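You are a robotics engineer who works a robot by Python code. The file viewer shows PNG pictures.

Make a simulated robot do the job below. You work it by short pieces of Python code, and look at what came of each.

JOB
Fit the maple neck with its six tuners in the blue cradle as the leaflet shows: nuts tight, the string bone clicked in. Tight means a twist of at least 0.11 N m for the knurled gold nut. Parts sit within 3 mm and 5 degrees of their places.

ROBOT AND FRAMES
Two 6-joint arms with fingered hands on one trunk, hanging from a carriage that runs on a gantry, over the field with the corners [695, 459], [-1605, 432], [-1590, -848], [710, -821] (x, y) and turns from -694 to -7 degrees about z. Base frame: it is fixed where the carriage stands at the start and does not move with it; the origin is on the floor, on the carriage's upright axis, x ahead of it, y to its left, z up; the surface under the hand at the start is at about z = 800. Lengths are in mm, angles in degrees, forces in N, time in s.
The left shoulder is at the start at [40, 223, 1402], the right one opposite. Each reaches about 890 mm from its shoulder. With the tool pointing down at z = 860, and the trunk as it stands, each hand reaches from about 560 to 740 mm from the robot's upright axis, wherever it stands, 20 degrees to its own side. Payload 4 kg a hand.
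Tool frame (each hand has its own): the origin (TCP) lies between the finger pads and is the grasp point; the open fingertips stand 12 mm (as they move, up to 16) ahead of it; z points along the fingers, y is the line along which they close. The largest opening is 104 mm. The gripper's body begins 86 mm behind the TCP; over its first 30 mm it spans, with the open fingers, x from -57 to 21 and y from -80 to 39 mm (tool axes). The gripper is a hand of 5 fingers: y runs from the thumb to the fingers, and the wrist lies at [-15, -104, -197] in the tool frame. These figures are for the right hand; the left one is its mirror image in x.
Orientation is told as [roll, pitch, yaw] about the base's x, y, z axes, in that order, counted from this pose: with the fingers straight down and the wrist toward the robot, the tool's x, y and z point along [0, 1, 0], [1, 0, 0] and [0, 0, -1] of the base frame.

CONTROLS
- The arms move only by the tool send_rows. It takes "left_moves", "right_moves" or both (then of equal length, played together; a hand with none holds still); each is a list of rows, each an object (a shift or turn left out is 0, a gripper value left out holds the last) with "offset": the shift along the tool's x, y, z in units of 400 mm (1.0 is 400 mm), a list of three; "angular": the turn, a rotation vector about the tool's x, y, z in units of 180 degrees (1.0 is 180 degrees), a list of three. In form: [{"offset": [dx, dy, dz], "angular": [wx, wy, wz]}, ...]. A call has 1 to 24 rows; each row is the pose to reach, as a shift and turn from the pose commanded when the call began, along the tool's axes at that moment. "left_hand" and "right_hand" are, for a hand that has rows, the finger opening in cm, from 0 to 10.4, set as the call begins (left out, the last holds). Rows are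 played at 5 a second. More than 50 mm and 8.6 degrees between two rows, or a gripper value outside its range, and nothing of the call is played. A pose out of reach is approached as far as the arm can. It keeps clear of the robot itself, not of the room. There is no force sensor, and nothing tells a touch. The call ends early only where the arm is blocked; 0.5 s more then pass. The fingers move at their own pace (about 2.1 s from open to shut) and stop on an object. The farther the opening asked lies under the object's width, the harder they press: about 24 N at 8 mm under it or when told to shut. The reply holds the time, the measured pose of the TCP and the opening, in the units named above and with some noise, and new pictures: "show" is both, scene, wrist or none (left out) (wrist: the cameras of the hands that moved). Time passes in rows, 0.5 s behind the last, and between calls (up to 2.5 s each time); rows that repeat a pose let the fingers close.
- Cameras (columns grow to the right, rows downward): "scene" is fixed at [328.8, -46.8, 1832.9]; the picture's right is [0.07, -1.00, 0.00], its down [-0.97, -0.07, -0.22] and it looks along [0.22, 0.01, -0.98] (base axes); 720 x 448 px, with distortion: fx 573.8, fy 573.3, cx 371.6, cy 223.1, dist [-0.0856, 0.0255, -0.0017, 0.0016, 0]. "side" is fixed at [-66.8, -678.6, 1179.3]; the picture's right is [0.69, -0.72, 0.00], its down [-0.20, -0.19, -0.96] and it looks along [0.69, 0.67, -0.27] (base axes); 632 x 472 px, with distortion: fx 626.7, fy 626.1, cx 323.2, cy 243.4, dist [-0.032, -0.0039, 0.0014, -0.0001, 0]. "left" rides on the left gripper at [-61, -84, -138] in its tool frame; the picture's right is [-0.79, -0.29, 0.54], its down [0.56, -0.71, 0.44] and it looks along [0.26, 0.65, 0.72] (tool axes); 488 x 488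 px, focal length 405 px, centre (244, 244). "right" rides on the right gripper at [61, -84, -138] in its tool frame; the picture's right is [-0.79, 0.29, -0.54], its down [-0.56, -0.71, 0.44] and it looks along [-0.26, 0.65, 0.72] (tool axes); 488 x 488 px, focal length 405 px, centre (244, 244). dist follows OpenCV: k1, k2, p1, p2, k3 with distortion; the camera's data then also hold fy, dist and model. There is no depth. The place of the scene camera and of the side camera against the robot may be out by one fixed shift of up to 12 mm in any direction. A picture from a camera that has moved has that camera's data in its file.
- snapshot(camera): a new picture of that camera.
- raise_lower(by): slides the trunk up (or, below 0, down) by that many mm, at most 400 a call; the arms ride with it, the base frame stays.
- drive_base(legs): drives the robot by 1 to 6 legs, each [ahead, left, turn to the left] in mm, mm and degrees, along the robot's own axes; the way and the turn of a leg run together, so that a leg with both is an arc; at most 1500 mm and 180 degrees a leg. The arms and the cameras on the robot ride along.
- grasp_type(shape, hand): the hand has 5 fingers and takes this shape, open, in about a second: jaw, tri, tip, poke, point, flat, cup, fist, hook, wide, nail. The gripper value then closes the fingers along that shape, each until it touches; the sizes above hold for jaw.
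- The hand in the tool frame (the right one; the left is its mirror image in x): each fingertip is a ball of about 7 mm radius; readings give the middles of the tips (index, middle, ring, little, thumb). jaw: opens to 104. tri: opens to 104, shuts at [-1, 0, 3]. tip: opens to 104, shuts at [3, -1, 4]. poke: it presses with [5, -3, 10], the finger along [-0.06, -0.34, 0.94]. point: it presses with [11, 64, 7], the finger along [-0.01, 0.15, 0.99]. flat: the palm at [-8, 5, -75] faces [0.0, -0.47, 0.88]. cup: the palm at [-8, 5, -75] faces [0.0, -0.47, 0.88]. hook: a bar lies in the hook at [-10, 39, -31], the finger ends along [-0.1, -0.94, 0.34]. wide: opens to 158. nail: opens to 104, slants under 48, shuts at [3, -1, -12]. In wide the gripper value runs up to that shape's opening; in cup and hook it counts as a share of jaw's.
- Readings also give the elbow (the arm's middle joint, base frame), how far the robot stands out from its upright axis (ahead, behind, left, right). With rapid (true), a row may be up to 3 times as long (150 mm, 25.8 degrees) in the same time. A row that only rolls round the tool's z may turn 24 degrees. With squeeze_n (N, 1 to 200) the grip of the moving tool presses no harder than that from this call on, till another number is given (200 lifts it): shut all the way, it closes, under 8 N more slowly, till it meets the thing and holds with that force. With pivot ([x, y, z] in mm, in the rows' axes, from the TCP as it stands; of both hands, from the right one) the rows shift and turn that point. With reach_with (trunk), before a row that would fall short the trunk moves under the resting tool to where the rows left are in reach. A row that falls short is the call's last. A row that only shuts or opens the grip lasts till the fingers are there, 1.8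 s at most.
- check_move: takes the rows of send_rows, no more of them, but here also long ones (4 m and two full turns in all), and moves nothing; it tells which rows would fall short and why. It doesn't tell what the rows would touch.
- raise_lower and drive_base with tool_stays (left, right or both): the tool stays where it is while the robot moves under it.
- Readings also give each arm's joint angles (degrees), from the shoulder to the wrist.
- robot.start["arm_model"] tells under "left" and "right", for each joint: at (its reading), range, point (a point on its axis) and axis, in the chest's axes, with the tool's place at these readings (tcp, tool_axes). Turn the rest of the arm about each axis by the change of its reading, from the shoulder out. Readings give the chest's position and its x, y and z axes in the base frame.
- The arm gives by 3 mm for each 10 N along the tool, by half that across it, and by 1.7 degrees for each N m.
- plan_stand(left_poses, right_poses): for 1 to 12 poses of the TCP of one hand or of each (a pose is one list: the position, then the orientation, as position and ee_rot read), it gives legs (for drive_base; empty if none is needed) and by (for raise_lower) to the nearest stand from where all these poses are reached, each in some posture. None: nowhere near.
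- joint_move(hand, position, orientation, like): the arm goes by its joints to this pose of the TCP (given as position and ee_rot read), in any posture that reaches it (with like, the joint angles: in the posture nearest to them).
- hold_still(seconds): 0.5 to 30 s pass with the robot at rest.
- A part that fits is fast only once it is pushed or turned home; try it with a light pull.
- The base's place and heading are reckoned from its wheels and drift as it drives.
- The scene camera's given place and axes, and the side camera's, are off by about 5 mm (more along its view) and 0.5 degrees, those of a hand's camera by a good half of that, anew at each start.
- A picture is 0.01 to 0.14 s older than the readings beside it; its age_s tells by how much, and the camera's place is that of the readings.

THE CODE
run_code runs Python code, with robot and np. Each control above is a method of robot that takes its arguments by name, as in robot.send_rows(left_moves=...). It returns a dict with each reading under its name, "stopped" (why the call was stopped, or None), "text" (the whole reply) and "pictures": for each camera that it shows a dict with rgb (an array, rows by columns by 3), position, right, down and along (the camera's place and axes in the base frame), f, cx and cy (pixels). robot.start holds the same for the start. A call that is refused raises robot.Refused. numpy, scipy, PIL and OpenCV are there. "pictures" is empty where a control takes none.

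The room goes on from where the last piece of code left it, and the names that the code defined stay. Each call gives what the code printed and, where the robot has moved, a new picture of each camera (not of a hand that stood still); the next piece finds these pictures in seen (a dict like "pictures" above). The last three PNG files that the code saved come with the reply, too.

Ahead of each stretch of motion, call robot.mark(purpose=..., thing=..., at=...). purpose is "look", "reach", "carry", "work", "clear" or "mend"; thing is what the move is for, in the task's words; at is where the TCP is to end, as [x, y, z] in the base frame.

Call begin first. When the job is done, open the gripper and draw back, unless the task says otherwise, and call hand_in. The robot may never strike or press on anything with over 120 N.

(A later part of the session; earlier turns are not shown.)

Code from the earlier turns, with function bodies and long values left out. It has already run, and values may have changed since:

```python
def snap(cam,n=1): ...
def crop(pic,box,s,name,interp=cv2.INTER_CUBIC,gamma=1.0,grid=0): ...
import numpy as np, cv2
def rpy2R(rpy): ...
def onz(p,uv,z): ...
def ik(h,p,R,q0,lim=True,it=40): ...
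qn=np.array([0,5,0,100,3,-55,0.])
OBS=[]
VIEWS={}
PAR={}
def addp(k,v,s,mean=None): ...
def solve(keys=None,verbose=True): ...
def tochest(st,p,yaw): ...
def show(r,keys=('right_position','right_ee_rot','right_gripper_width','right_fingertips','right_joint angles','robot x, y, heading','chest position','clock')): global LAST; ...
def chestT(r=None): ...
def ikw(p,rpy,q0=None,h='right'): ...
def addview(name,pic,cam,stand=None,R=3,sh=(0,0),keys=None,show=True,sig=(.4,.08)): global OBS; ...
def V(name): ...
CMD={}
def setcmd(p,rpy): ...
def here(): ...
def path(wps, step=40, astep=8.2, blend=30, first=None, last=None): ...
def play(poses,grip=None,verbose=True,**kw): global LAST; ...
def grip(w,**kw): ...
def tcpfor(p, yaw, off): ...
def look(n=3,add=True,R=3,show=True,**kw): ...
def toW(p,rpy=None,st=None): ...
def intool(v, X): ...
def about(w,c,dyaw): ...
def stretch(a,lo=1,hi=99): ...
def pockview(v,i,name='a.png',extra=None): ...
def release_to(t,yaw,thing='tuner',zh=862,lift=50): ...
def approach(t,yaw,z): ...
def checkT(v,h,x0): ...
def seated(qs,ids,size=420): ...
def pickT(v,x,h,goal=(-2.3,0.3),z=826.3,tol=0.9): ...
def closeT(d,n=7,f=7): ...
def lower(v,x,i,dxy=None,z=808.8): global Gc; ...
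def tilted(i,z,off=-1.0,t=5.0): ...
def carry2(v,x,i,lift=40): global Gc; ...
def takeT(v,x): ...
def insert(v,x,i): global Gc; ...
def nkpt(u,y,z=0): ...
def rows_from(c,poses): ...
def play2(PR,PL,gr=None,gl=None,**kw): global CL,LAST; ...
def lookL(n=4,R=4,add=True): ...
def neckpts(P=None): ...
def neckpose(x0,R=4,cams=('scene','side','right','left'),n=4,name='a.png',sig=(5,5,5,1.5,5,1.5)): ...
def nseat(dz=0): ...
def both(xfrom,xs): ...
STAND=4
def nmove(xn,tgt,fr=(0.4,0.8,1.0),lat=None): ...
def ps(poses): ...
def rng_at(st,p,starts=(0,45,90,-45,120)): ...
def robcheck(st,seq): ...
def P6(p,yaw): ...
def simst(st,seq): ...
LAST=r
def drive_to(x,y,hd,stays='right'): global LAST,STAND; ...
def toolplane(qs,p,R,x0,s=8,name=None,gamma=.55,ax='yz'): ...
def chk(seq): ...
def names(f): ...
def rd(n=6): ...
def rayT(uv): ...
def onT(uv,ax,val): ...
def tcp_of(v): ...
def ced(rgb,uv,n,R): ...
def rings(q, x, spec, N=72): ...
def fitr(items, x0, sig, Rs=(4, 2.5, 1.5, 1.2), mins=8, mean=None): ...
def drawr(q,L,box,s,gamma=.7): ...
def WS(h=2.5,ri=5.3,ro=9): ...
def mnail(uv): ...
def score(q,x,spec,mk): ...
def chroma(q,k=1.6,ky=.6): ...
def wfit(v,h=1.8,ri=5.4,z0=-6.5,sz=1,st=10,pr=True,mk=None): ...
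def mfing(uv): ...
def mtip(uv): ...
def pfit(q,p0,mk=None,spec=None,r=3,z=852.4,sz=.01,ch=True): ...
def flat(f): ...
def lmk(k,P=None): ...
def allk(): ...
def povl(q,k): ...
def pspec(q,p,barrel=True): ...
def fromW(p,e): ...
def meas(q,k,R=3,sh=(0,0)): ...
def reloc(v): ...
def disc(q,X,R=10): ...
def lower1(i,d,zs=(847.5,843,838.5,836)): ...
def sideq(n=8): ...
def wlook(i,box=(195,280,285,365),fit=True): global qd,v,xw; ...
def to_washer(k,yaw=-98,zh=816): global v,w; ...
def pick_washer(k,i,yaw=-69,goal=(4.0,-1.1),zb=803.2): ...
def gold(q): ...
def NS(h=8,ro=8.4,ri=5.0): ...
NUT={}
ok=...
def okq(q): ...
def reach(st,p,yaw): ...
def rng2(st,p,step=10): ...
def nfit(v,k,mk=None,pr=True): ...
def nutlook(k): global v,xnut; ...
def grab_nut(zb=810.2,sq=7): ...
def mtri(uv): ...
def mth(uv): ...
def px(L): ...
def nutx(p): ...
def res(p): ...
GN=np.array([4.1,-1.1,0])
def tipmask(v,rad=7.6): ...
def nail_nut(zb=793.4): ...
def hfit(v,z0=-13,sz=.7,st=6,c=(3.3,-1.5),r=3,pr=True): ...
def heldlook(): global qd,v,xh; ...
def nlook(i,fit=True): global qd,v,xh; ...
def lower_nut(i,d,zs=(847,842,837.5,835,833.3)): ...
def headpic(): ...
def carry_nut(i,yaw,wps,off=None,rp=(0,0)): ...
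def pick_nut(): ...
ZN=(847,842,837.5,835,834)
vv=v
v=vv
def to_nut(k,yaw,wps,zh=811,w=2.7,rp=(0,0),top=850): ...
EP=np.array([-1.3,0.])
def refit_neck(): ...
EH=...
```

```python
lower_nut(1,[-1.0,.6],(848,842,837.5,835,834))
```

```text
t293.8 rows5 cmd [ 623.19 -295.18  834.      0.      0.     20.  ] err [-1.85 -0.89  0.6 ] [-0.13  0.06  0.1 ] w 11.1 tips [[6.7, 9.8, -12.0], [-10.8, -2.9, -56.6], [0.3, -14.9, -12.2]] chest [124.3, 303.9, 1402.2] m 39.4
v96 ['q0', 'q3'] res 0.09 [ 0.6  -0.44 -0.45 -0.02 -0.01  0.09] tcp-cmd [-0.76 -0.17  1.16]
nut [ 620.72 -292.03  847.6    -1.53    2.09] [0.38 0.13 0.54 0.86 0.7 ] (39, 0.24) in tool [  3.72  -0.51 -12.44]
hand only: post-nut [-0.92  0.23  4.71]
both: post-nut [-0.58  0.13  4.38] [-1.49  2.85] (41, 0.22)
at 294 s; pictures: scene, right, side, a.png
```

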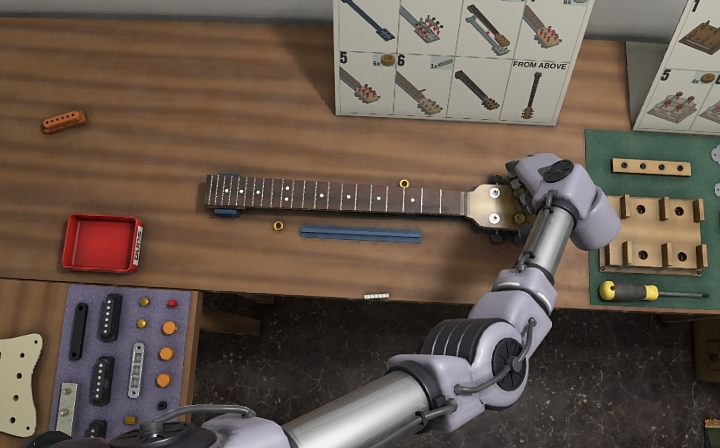

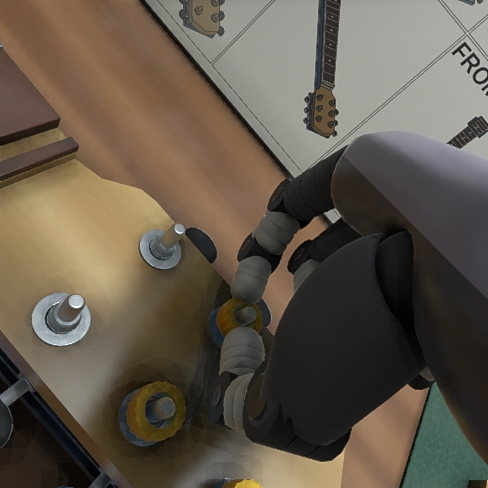

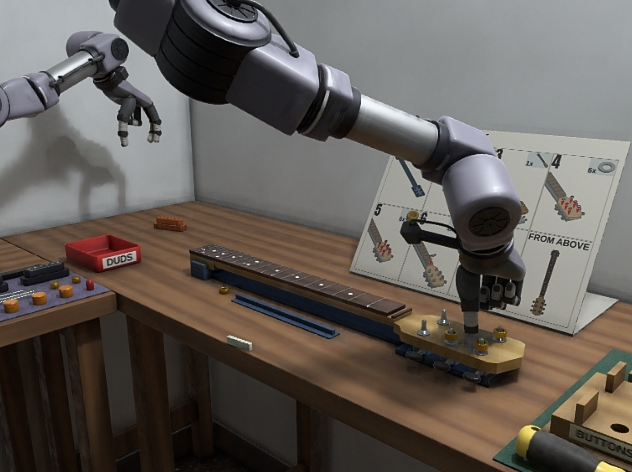

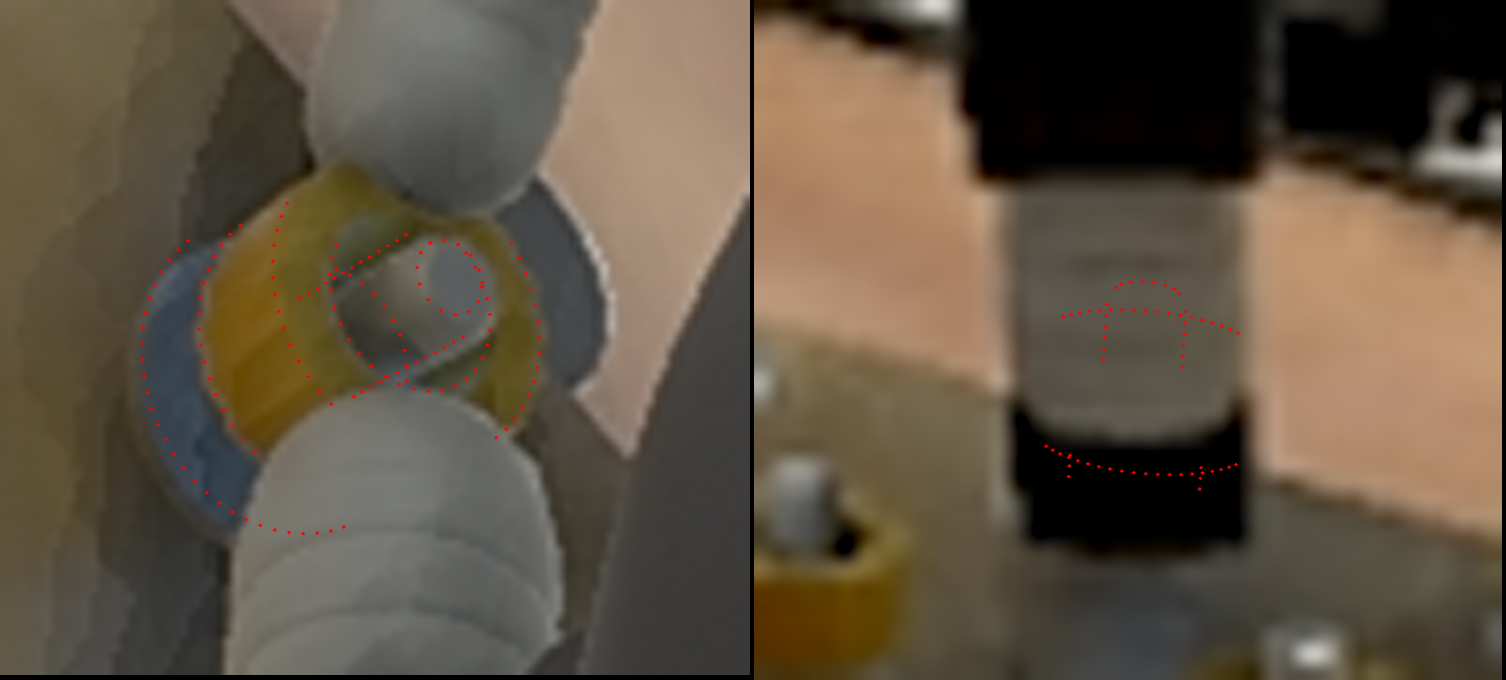

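```python
tn=[k for k in VIEWS if k.startswith('t')][-1]; keepO=list(OBS); OBS[:]=[o for o in keepO if o[0]==tn]
addp('nk2',PAR['nk2'].copy(),[1.5,1.5,.01,.001,.001,.2]); solve(['nk2'],verbose=False); OBS[:]=keepO; print(PAR['nk2'])
tipmask0=tipmask
def tipmask(v,rad=7.6):
    m=tipmask0(v,rad); q=V(v)
    def f(uv):
        X=np.array([onz(q,u,845).ravel() for u in uv]); return m(uv)|((X[:,0]>565)&(X[:,0]<618.3)&(X[:,1]>-190)&(tcp_of(v)[0][2]<830))
    return f
EP=np.array([-1.6,0.5]); to_nut(0,86,[np.r_[641,-95,870,2.5,0,82]],top=850,zh=818,rp=(3,0))
```

```text
[ 595.69 -290.75  833.97    0.06   -0.03    0.52]
14 every row is in reach
t295.4 rows1 cmd [ 623.19 -295.18  834.      0.      0.     20.  ] err [-2.25 -0.99  0.4 ] [-0.16  0.15  0.1 ] w 27.1 tips [[7.8, 19.4, -11.8], [-9.6, -4.5, -48.0], [-0.4, -21.8, -13.2]] chest [124.2, 304.0, 1402.2] m 39.5
t298.6 rows14 cmd [638.68 -87.39 818.     3.     0.    86.  ] err [-1.47 -0.6   0.  ] [-0.2   0.01  0.1 ] w 27.2 tips [[7.8, 19.4, -11.8], [-10.0, -4.4, -47.8], [-0.4, -21.8, -13.2]] chest [124.2, 304.0, 1402.2] m 27.3
v97 ['e3', 'e5', 'e6', 'e7', 'e8'] res 0.1 [ 1.01  0.92  0.19  0.03 -0.06  0.06]
nut [633.58 -86.65 808.  ] [0.1  0.08] (24, 0.34) in tool [ 4.32  0.37 10.53]
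tcp-cmd [-0.27  0.05  0.29]
at 299 s; pictures: scene, right, side, a.png, b.png
```

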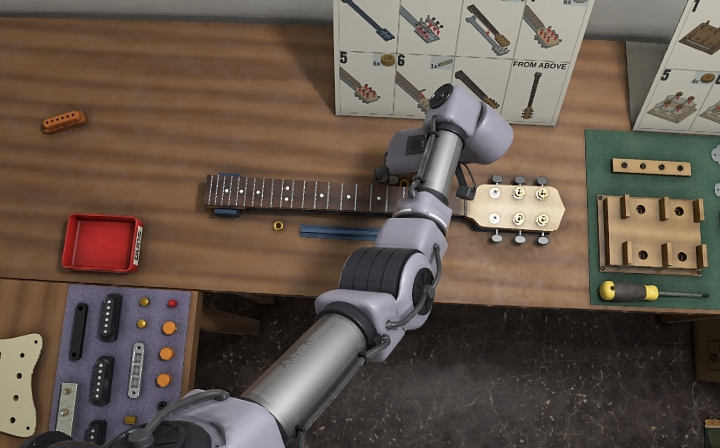

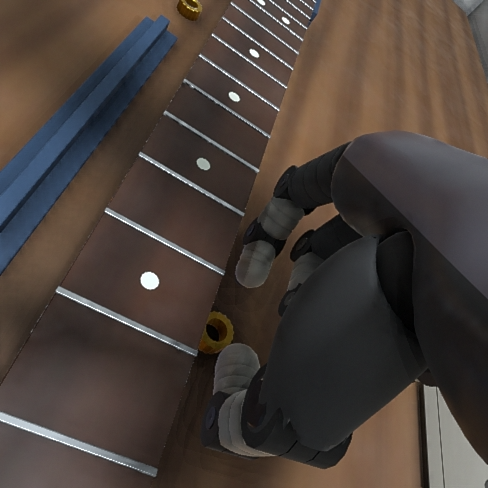

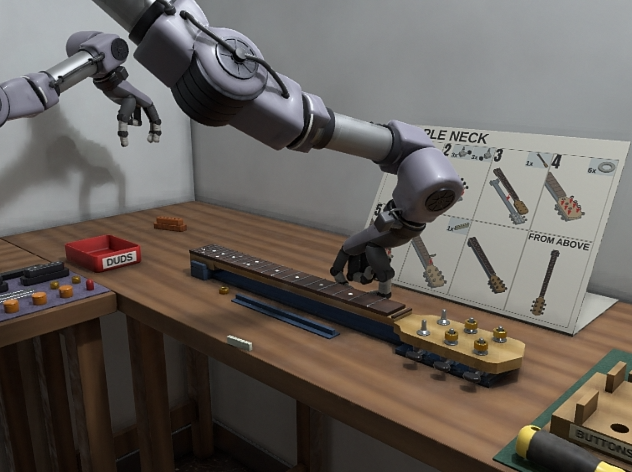

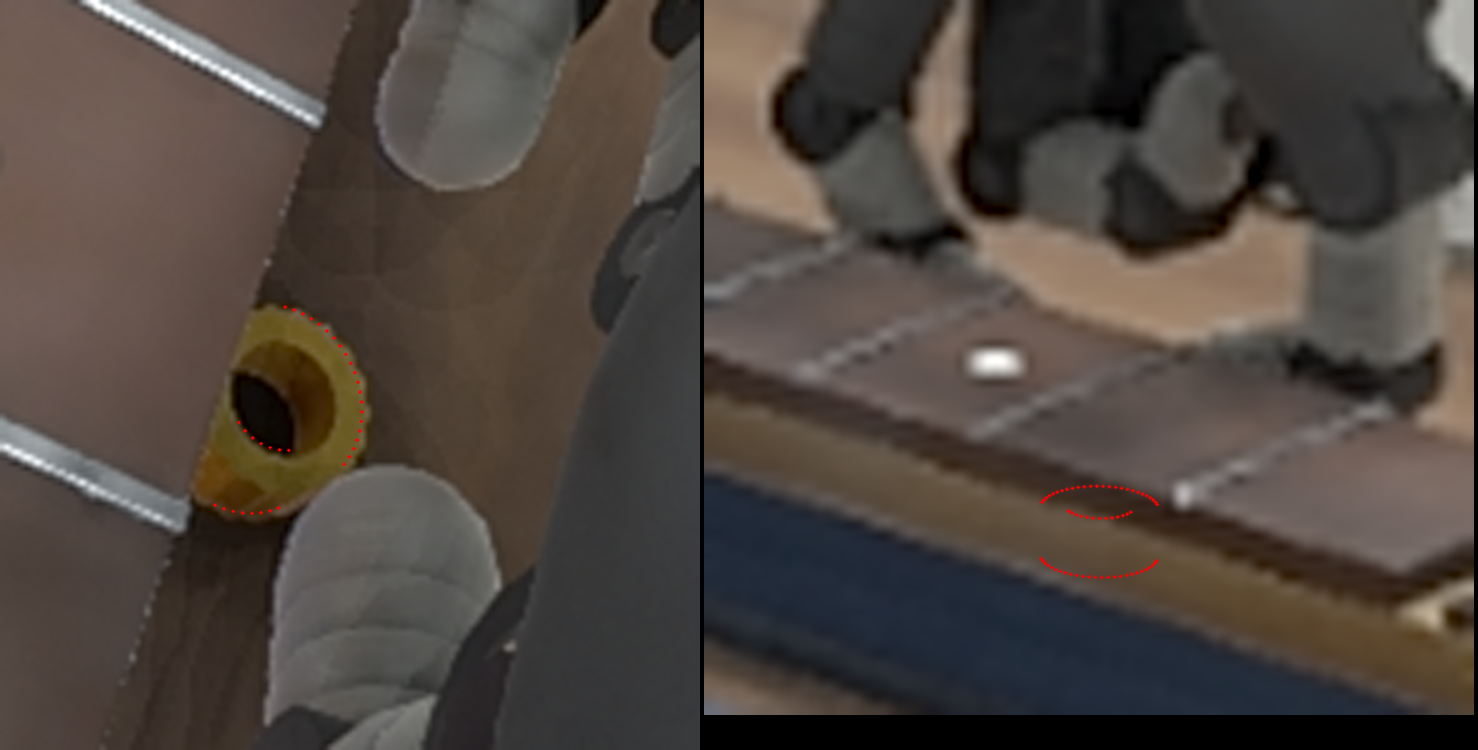

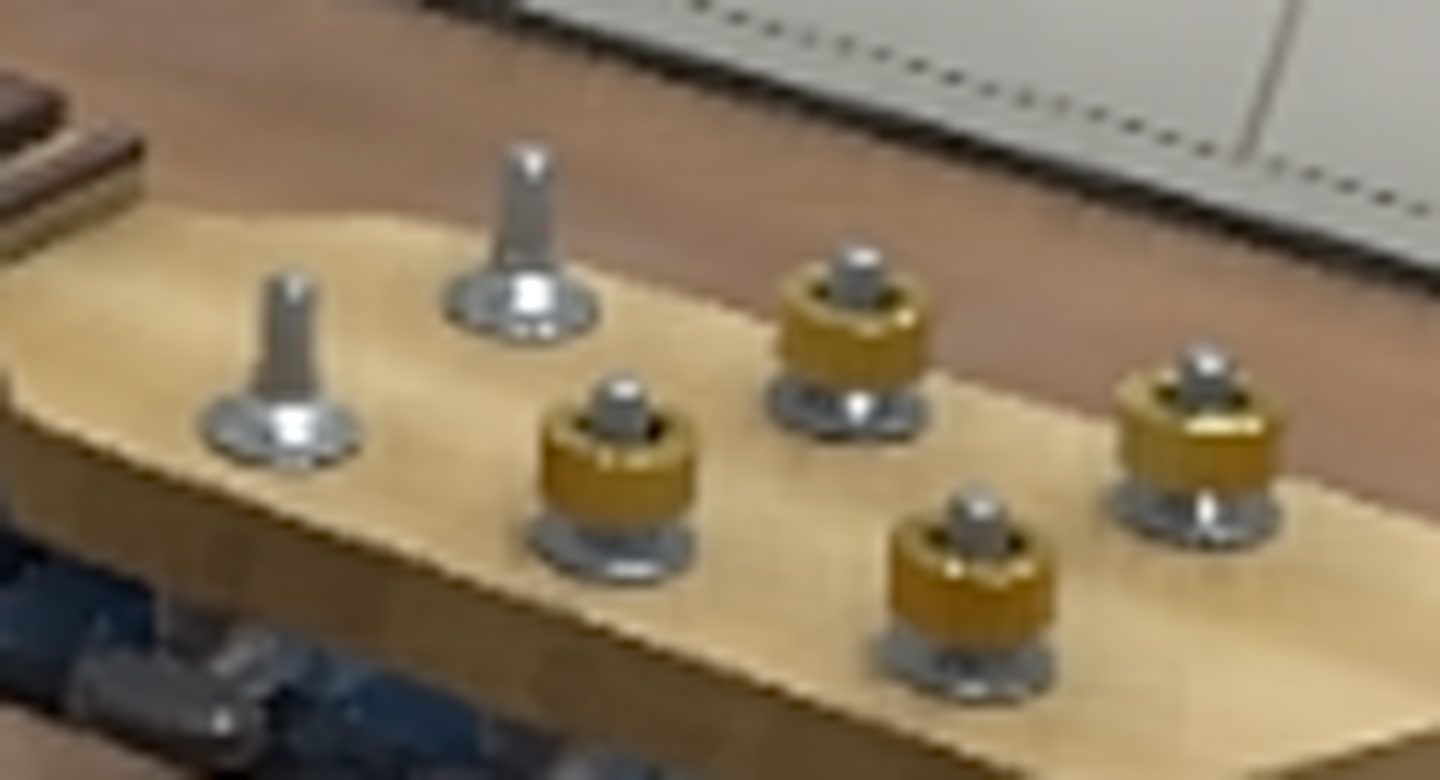

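```python
GN=np.array([3.3,-1.1,0]); ok=pick_nut(); GN=np.array([4.1,-1.1,0]); tipmask=tipmask0
if ok:
    g=here(); EH=np.array([-1.2,0.]); PAR['q0'][:]+=[-.7,.8]
    carry_nut(0,24,[np.r_[g[:2]+[2,0],852,3,0,86],np.r_[636,-125,868,2,0,78]])
```

```text
in tool [ 4.32  0.37 10.53] shift [-0.91  1.54  0.05]
Traceback (most recent call last):
  File "code174", line 1, in <module>
    GN=np.array([3.3,-1.1,0]); ok=pick_nut(); GN=np.array([4.1,-1.1,0]); tipmask=tipmask0
                                  ~~~~~~~~^^
  File "code165", line 12, in pick_nut
    g=nail_nut()
  File "code160", line 4, in nail_nut
    play([np.r_[g[:2],z,g[3:]] for z in (803,796.5,zb)])
    ~~~~^^^^^^^^^^^^^^^^^^^^^^^^^^^^^^^^^^^^^^^^^^^^^^^^
RuntimeError: model: out of reach at [637.77 -85.85 796.5    3.     0.    86.  ]
at 299 s; pictures: none, as the robot has not moved
```

```python
for rp,yw in (((3,0),86),((1.5,0),86),((0,0),86),((2,0),84),((3,-3),86),((3,3),86)):
    w_=np.r_[637.8,-85.9,793.4,rp,yw]; q_,ok=ikw(w_[:3],w_[3:]); print(rp,yw,np.round(q_),ok,chk([np.r_[637.8,-85.9,805,rp,yw],w_])[:230])
print(LAST['right_joint angles'])
```

```text
(3, 0) 86 [  44.   31.    0.    7.   59.  -78. -123.] False right hand would fall short: row 2 (row 2: the arm is stretched; short by 5.0 mm and 0.0 degrees; the last pose is in reach with the trunk moved by -100.0 mm; with reach_with the robot looks for a place from which the rows are in 
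(1.5, 0) 86 [  35.   32.    0.   23.   64.  -80. -117.] False every row is in reach
(0, 0) 86 [  29.   32.    0.   32.   67.  -80. -113.] True every row is in reach
(2, 0) 84 [  35.   32.    0.   22.   64.  -79. -116.] True every row is in reach
(3, -3) 86 [  44.   31.    0.    6.   62.  -82. -126.] False right hand would fall short: row 1, 2 (row 1: the arm is stretched; short by 4.0 mm and 1.0 degrees; the last pose is in reach with the trunk moved by -150.0 mm; with reach_with the robot looks for a place from which the rows are 
(3, 3) 86 [  32.   31.    0.   29.   61.  -81. -111.] True every row is in reach
[27.0, 33.6, 0.0, 40.1, 66.6, -85.5, -105.7]
at 299 s; pictures: scene, side
```

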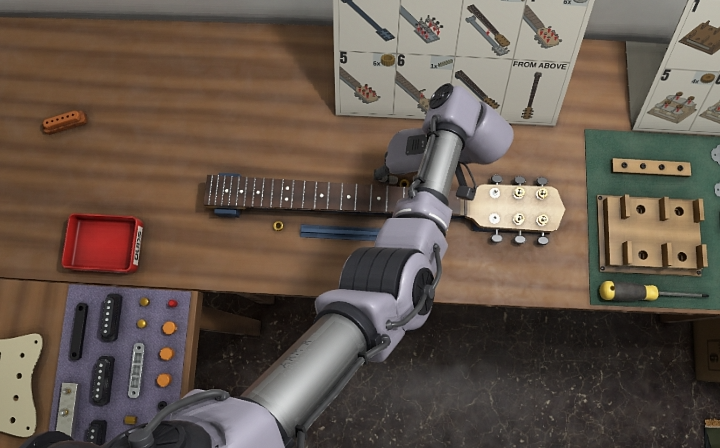

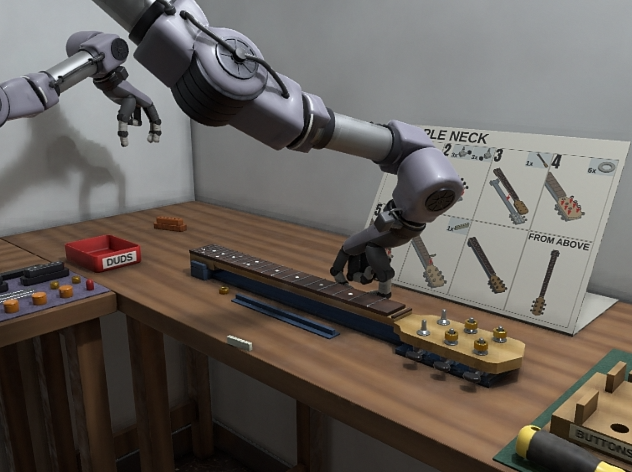

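```python
g=here(); robot.mark(purpose='reach',thing='knurled gold nut',at=[float(g[0]),float(g[1]),803])
c0=LAST['chest position'][2]; r=robot.raise_lower(by=-15); show(r,('right_position','right_ee_rot','chest position','clock'))
setcmd(CMD['p']+[0,0,r['chest position'][2]-c0],CMD['rpy']); nutlook(0)
print(chk([np.r_[637.8,-85.9,793.4,3,0,86]]))
```

```text
stopped: None | position [638.6, -87.0, 802.6] | ee_rot [3.0, 0.3, 86.1] | chest position [124.1, 303.7, 1387.8] | clock 299.5
v98 ['e5', 'e6', 'e7', 'e8'] res 0.09 [ 0.5   0.84  0.23 -0.03 -0.02  0.04]
nut [633.64 -87.1  808.  ] [0.1 0.1] (21, 0.36) in tool [ 5.5  -0.22 -4.34]
tcp-cmd [ 0.23  0.12 -0.23]
every row is in reach
at 300 s; pictures: scene, right, left, side, a.png
```

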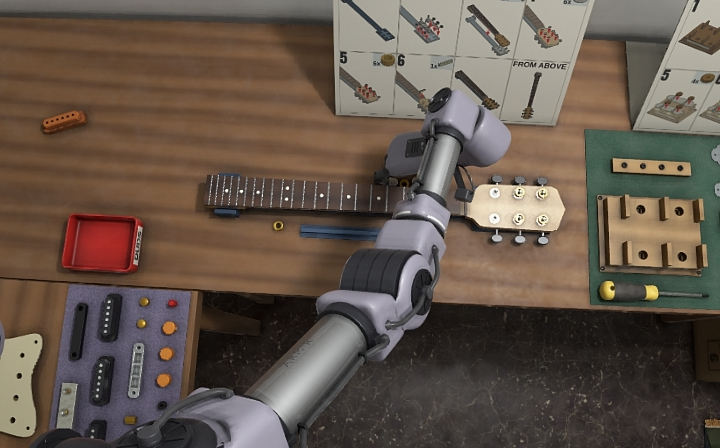

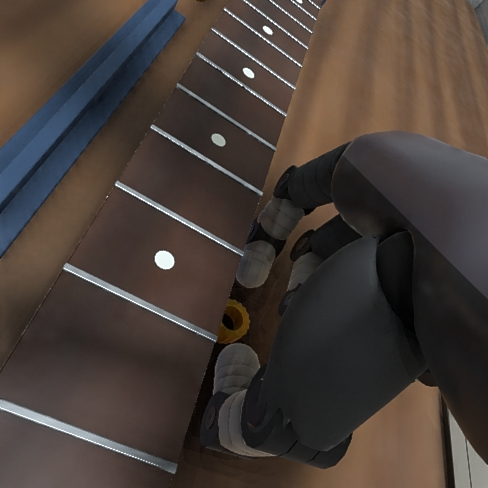

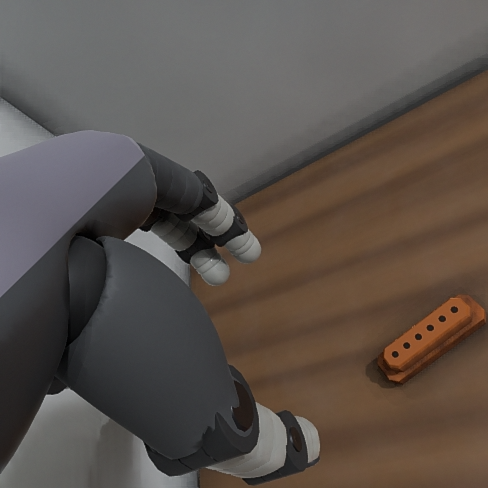

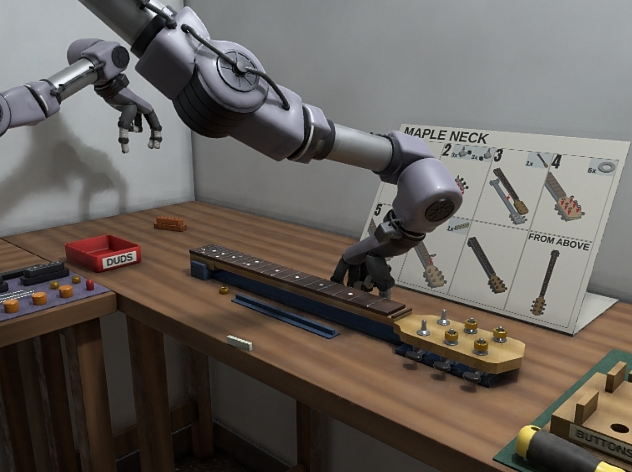

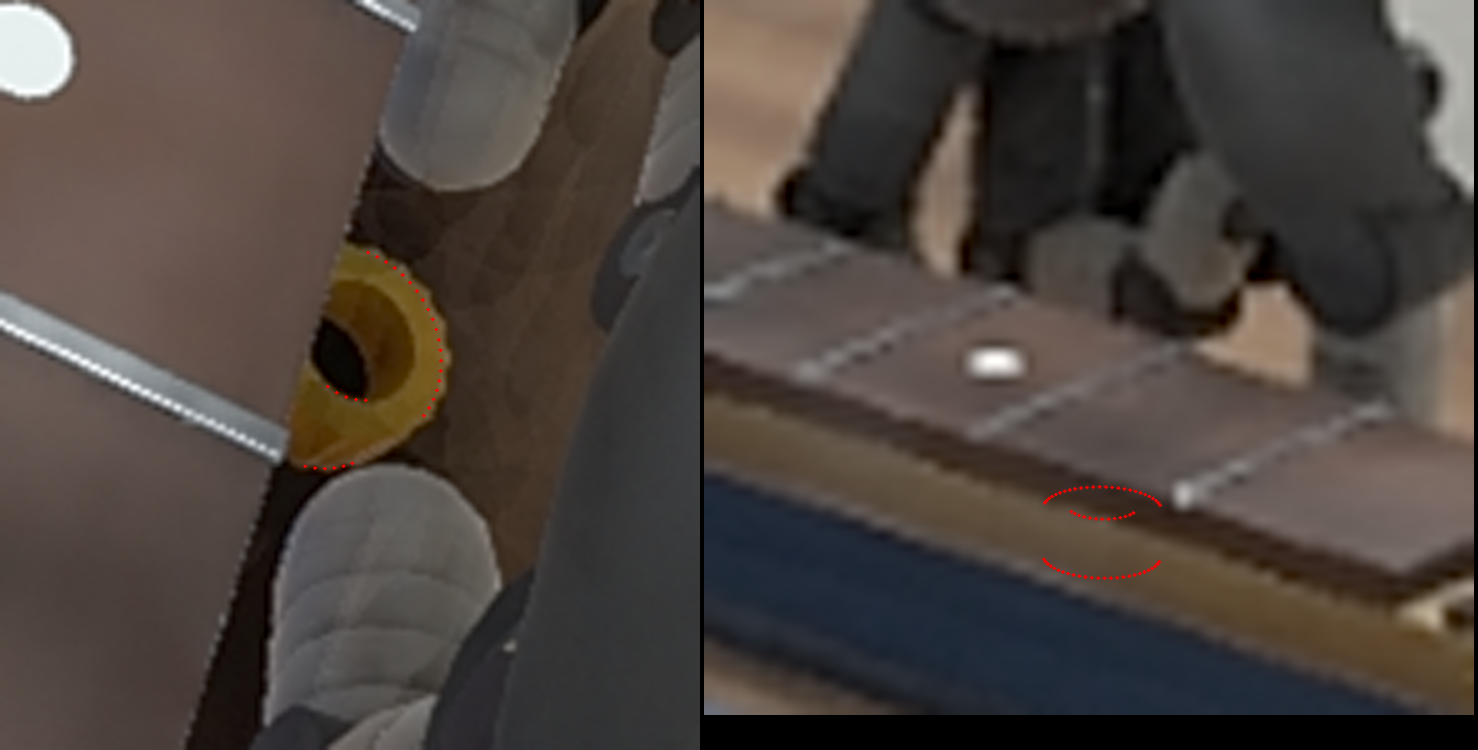

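```python
g=here(); g[:2]+=[-1.1,.9]
robot.mark(purpose='reach',thing='knurled gold nut',at=[float(g[0]),float(g[1]),795])
play([np.r_[g[:2],z,g[3:]] for z in (798,795,793.4)]); grip(0,squeeze_n=5)
robot.mark(purpose='carry',thing='knurled gold nut',at=[float(g[0]),float(g[1]),819])
play([np.r_[g[:2]+[dx,0],z,g[3:]] for dx,z in ((0,797),(.5,803),(1.5,811),(3,819))])
GN=np.array([4.1,-1.1,0]); heldlook(); tipmask=tipmask0
```

```text
t300.4 rows3 cmd [637.58 -86.49 793.4    3.     0.    86.  ] err [ 0.33 -1.71  1.7 ] [-0.3   0.02  0.1 ] w 26.8 tips [[7.8, 19.4, -11.8], [-10.0, -4.4, -47.8], [0.8, -22.2, -12.6]] chest [124.2, 303.7, 1387.8] m 30.3
t301.3 rows1 cmd [637.58 -86.49 793.4    3.     0.    86.  ] err [ 0.13 -1.41  1.8 ] [-0.3   0.02  0.1 ] w 14.6 tips [[6.7, 12.3, -11.9], [-10.0, -4.4, -47.8], [1.1, -16.2, -13.2]] chest [124.1, 303.6, 1387.8] m 31.0
t302.6 rows4 cmd [640.58 -86.49 819.     3.     0.    86.  ] err [-0.87  0.09  1.  ] [-0.3   0.02  0.1 ] w 12.8 tips [[6.7, 11.1, -12.7], [-10.2, -3.5, -56.7], [1.5, -15.7, -14.1]] chest [124.0, 303.7, 1387.8] m 28.0
v99 ['e3', 'e5', 'e6', 'e7', 'e8'] res 0.08 [ 0.7   1.22  0.24  0.01 -0.04  0.08]
nut [636.69 -85.5  831.95   1.08  -2.33] [0.22 0.32 0.53 0.71 0.71] (50, 0.24) in tool [  3.99  -0.33 -12.73]
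at 303 s; pictures: scene, right, side, a.png
```

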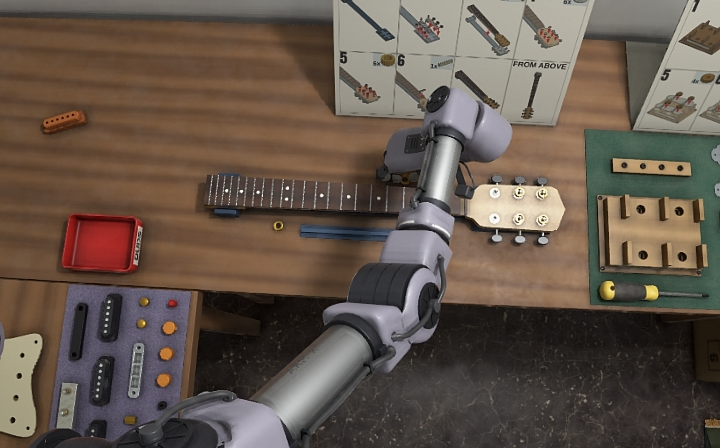

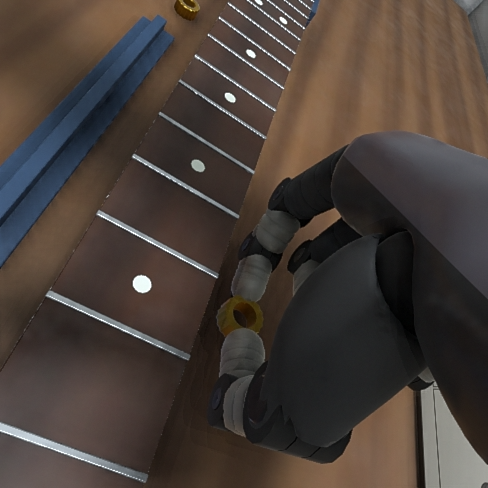

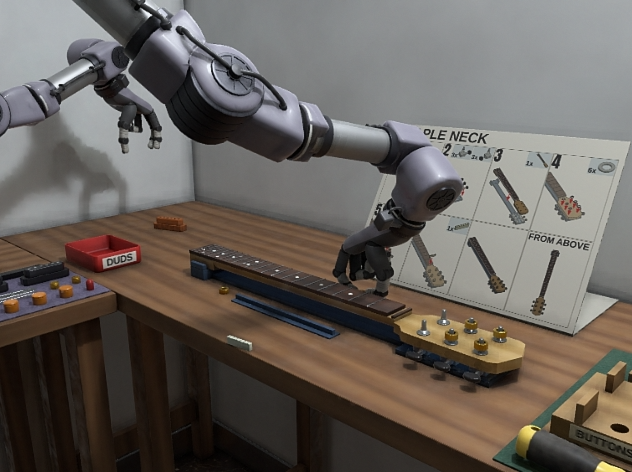

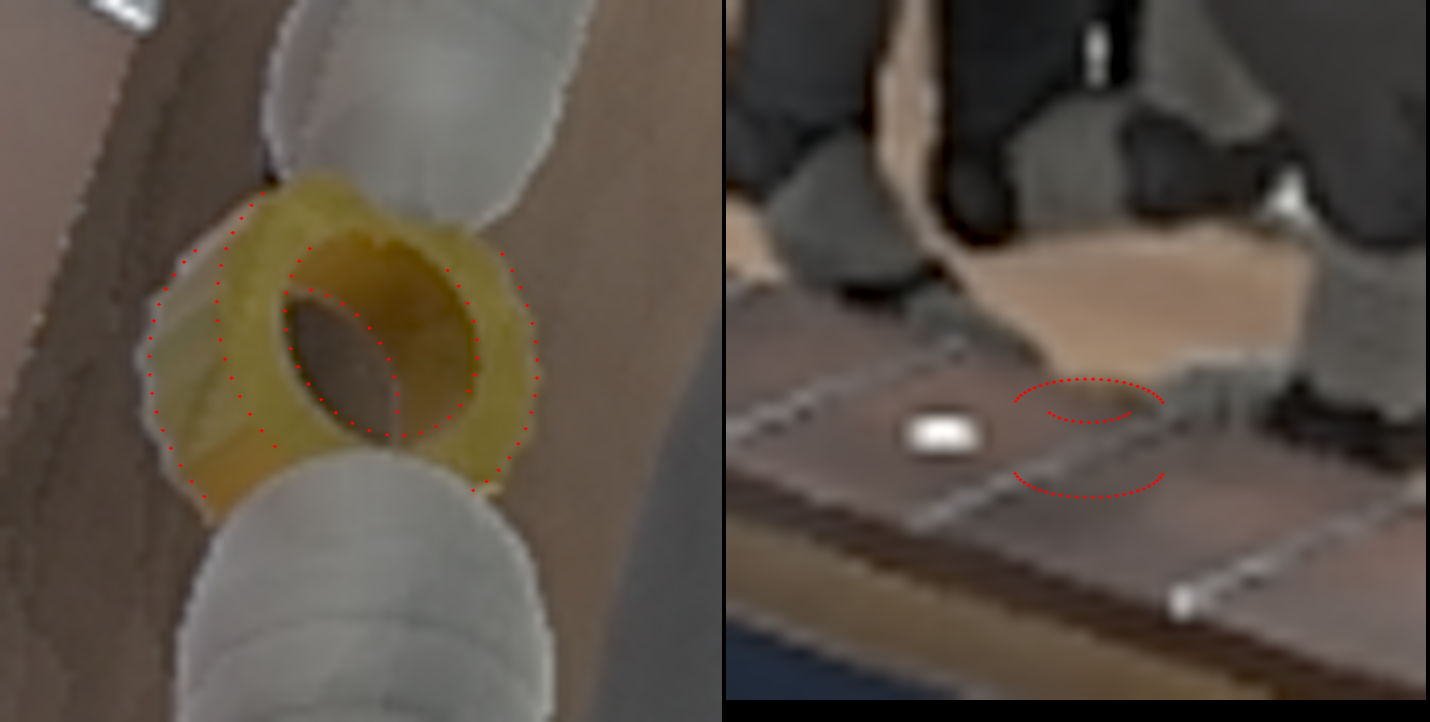

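```python
def carry_nut(i,yaw,wps,off=None,rp=(0,0)):
    off=intool(v,xh[:3]) if off is None else off
    p=(lmk('q%d'%i)-rpy2R([rp[0],rp[1],yaw])@(off+[0,0,4]))[:2]-EH
    for stp,ast in ((40,8.2),(46,8.4),(49,8.5)):
        P=list(path(wps+[np.r_[p,868,rp,yaw],np.r_[p,851,rp,yaw]],step=stp,astep=ast,blend=18,first=12,last=7))
        if len(P)<=24: break
    t=chk(P[:24]); print(len(P),t)
    if 'every row' not in t: return
    robot.mark(purpose='carry',thing='knurled gold nut',at=[float(p[0]),float(p[1]),851])
    play(P); nlook(i)
g=here(); EH=np.array([-1.0,0.]); PAR['q0'][:]+=[-.6,.8]
carry_nut(0,24,[np.r_[g[:2]+[1,0],852,3,0,86],np.r_[636,-125,868,3,0,76]],rp=(3,0))
```

```text
12 every row is in reach
t305.4 rows12 cmd [ 621.62 -252.2   851.      3.      0.     24.  ] err [-0.1  -0.67  0.6 ] [-0.21  0.23  0.2 ] w 12.7 tips [[6.7, 11.1, -12.7], [-10.2, -3.5, -56.7], [1.5, -15.7, -14.1]] chest [124.1, 303.7, 1387.8] m 26.4
v100 ['q3'] res 0.01 [ 0.96  0.54  0.29  0.03 -0.05  0.01] tcp-cmd [-0.69 -1.05  1.29]
nut [ 619.25 -250.62  864.97   -1.78   -0.51] [0.38 0.1  0.52 1.13 1.04] (40, 0.23) in tool [  3.71  -0.51 -12.51]
hand only: post-nut [ -0.37   1.51 -12.66]
both: post-nut [  0.59   1.43 -13.9 ] [-1.73  1.18] (59, 0.17)
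at 305 s; pictures: scene, right, side, a.png
```

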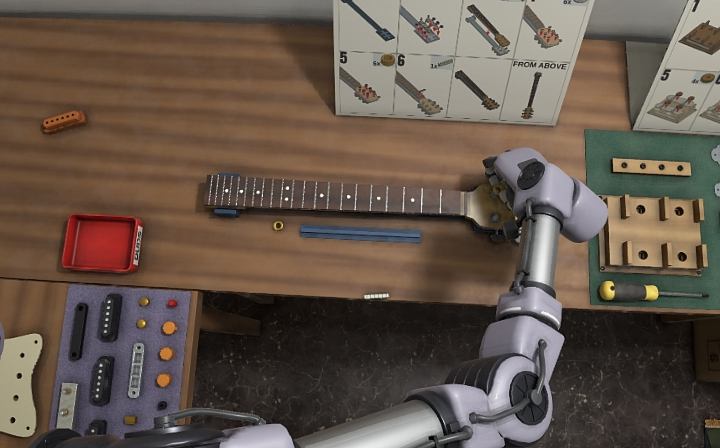

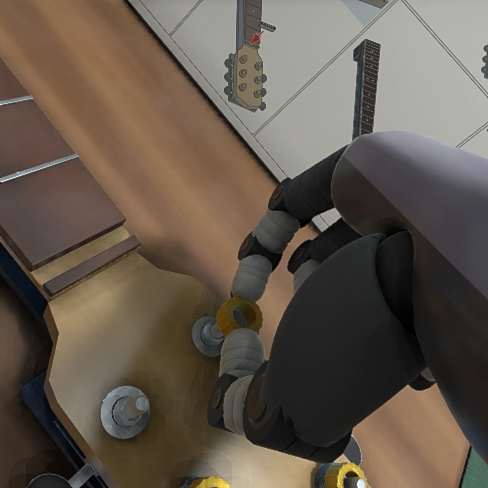

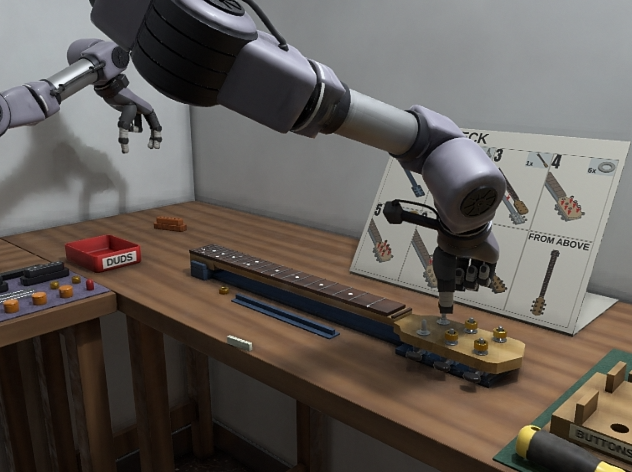

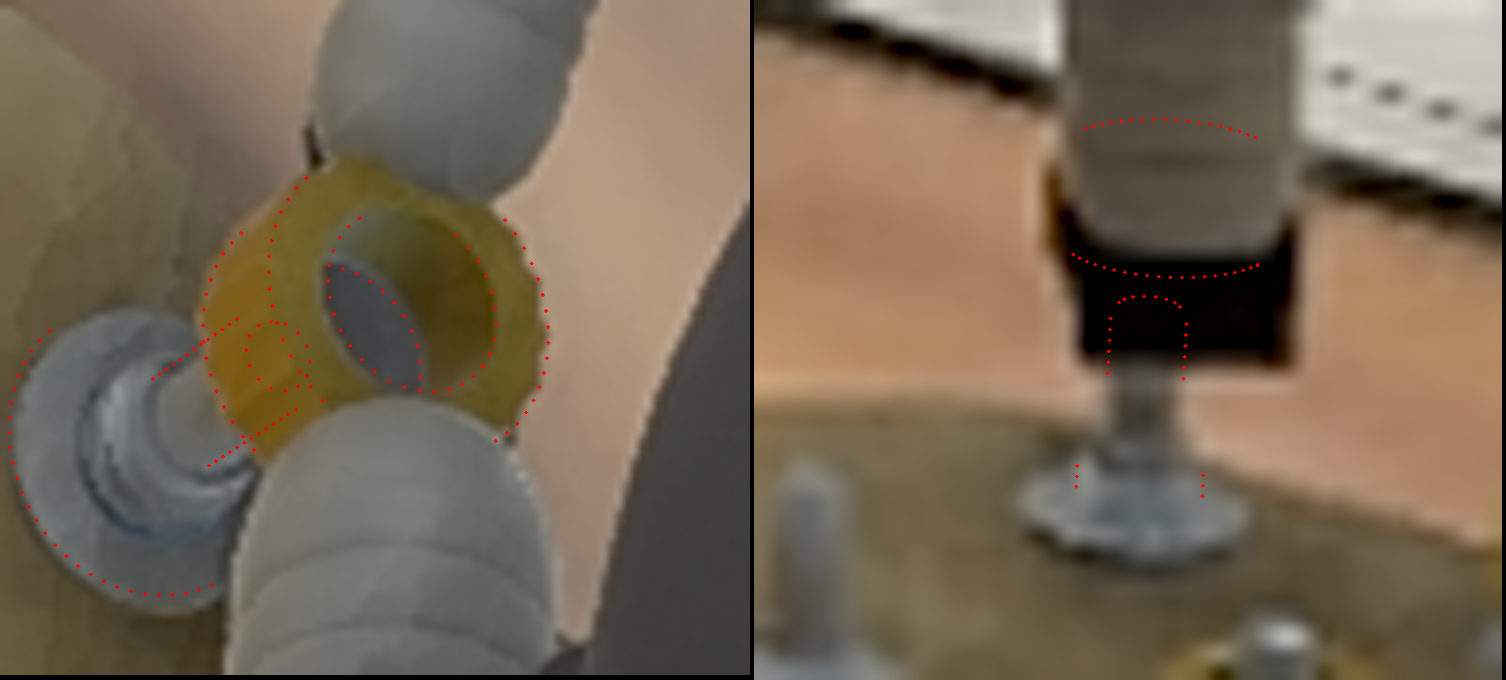

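```python
lower_nut(0,[-.3,1.1],(848,842,837.5,835,834))
def qat(st,p,yaw):
    pc,y=tochest(st,p,yaw); q,ok=ik('right',pc,rpy2R([0,0,y]),qn,it=30); return (np.round(q[[1,3,4]]).astype(int).tolist() if ok else None)
for st in [(124,304,12),(124,304,18),(124,304,21),(124,350,12),(124,370,12),(100,330,16),(100,304,20)]:
    st=st+(1388,); print(st,[qat(st,[536,137,z],-88) for z in (794,815,850)],'post3',qat(st,[569,-253,834],-62),'left y',round(st[1]+600*np.sin(np.radians(st[2]))+195*np.cos(np.radians(st[2]))))
```

```text
t306.8 rows5 cmd [ 621.32 -251.1   834.      3.      0.     24.  ] err [-0.8  -0.67  0.8 ] [-0.21  0.23  0.1 ] w 12.6 tips [[7.2, 10.8, -12.1], [-10.2, -3.5, -56.7], [1.5, -15.7, -14.1]] chest [124.2, 303.7, 1387.8] m 55.9
v101 [] res None [0. 0. 0. 0. 0. 0.] tcp-cmd [-0.87 -0.15  0.41]
nut [ 619.04 -248.49  847.24   -4.82   -0.41] [0.38 0.1  0.54 1.5  1.3 ] (28, 0.13) in tool [  3.76  -0.25 -12.65]
hand only: post-nut [-0.16 -0.62  5.07]
both: post-nut [ 0.3  -0.63  4.32] [-5.13 -0.04] (47, 0.19)
(124, 304, 12, 1388) [[-17, 76, -53], [-18, 80, -54], [-19, 87, -56]] post3 [41, 84, 2] left y 619
(124, 304, 18, 1388) [[-13, 81, -48], [-13, 85, -49], [-15, 92, -50]] post3 [49, 86, 6] left y 675
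(124, 304, 21, 1388) [[-10, 83, -45], [-11, 88, -46], [-12, 94, -47]] post3 [53, 87, 8] left y 701
(124, 350, 12, 1388) [[-11, 80, -48], [-12, 84, -48], [-13, 91, -50]] post3 [45, 77, 7] left y 665
(124, 370, 12, 1388) [[-9, 81, -45], [-9, 85, -46], [-10, 92, -47]] post3 [46, 74, 9] left y 685
(100, 330, 16, 1388) [[-10, 78, -45], [-10, 82, -46], [-11, 89, -47]] post3 [47, 78, 8] left y 683
(100, 304, 20, 1388) [[-10, 79, -44], [-10, 83, -45], [-11, 90, -46]] post3 [50, 83, 8] left y 692
at 307 s; pictures: scene, right, side, a.png
```

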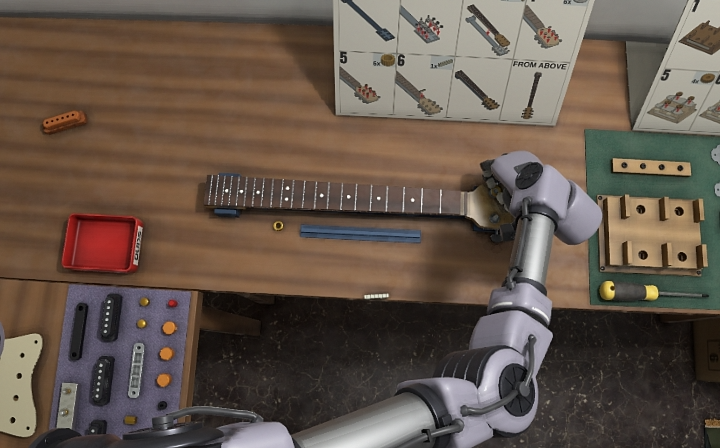

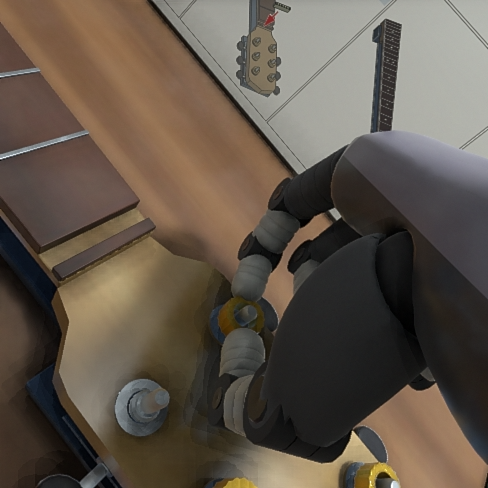

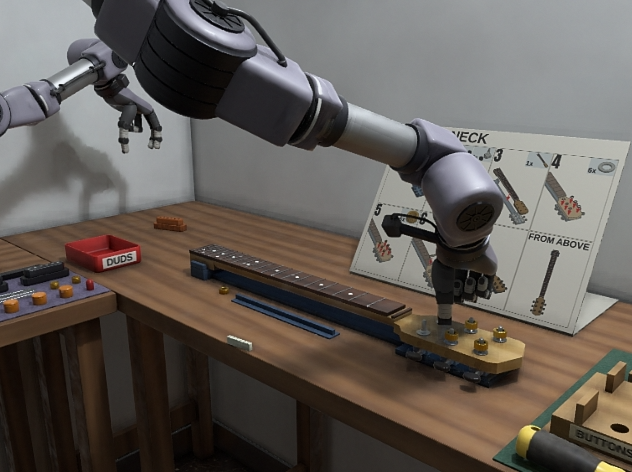

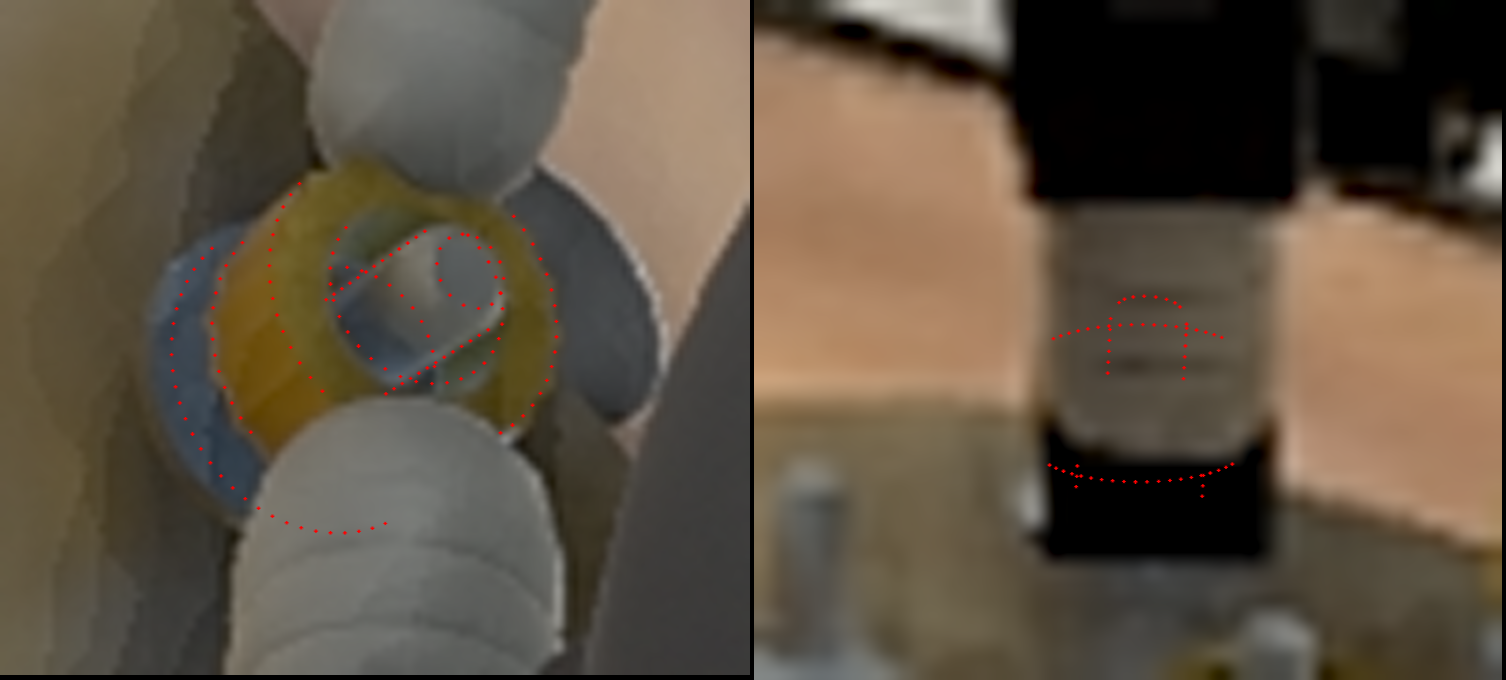

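```python
print('rib end',onz(V('v70'),(205,350.3),810.7),'plate corner',onz(V('v70'),(182.5,351.5),803))
yaw=-85; p=tcpfor(np.r_[NUT[3][:2],0],yaw,GN)[:2]; g=here()
P=list(path([np.r_[g[:2],872,3,0,g[5]-2],np.r_[p+[1,-110],866,0,0,yaw+10],np.r_[p+[1,-68],850,0,0,yaw]],blend=20,first=12,last=15)); t=chk(P); print(len(P),t); assert 'every row' in t
robot.mark(purpose='clear',thing='knurled gold nut',at=[float(g[0]),float(g[1]),870]); grip(2.5)
robot.mark(purpose='reach',thing='knurled gold nut',at=[float(p[0]),float(p[1]),850]); play(P)
def ride(x,y,hd):
    # drive with the hand riding along; the commanded pose rides with the chest
    c0,A0=chestT(); pb=fromW(CMD['p'],PAR['stand%d'%STAND]); pc=A0.T@(pb-c0); h0=np.degrees(np.arctan2(A0[1,0],A0[0,0])); y0=CMD['rpy'][2]
    drive_to(x,y,hd,stays=None); c1,A1=chestT(); h1=np.degrees(np.arctan2(A1[1,0],A1[0,0]))
    setcmd(toW(A1@pc+c1),np.r_[CMD['rpy'][:2],y0+h1-h0]); print('cmd',here(),'err',toW(LAST['right_position'])-CMD['p'])
c,A=chestT(); ride(c[0],c[1]+68,np.degrees(np.arctan2(A[1,0],A[0,0])))
v=look(4,R=5,show=True,sig=(.5,.08)); headpic();
```

```text
rib end [[539.94  97.67 810.7 ]] plate corner [[546.38  98.84 803.  ]]
17 every row is in reach
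t308.3 rows1 cmd [ 621.32 -251.1   834.      3.      0.     24.  ] err [-1.2  -0.77  1.  ] [-0.21  0.23  0.1 ] w 25.2 tips [[7.9, 18.7, -12.4], [-9.3, -4.4, -47.5], [0.1, -19.9, -12.7]] chest [124.0, 303.7, 1387.8] m 56.0
t312.2 rows17 cmd [537.11  68.3  850.     0.     0.   -85.  ] err [ 0.47 -0.12 -0.9 ] [-0.49 -0.14  0.2 ] w 25.3 tips [[7.9, 18.7, -12.4], [-10.5, -3.8, -47.5], [0.1, -19.9, -12.7]] chest [123.9, 303.7, 1387.8] m 13.0
stopped: None | position [536.9, 135.4, 849.1] | ee_rot [0.0, -0.3, -84.7] | joint angles [-4.2, -10.0, 0.0, 92.5, -47.1, -92.5, 96.1] | left_position [681.8, 689.6, 995.9] | chest position [123.5, 370.4, 1387.7] | robot x, y, heading [127.2, 369.5, 11.9] | stands out [683.0, 94.0, 288.0, 378.0] | clock 313.6
cmd [536.91 134.95 850.     0.     0.   -84.99] err [-0.42  0.33 -0.9 ]
v102 q3[0.2 0.1] e2[ 1.8 -0.4] e3[1.3 0.3] e4[0.9 0.1] e5[0.7 0.6] e6[0.6 0.7] e7[0.5 0.6] e8[0.6 0.8]
at 314 s; pictures: scene, right, left, side, b.png
```

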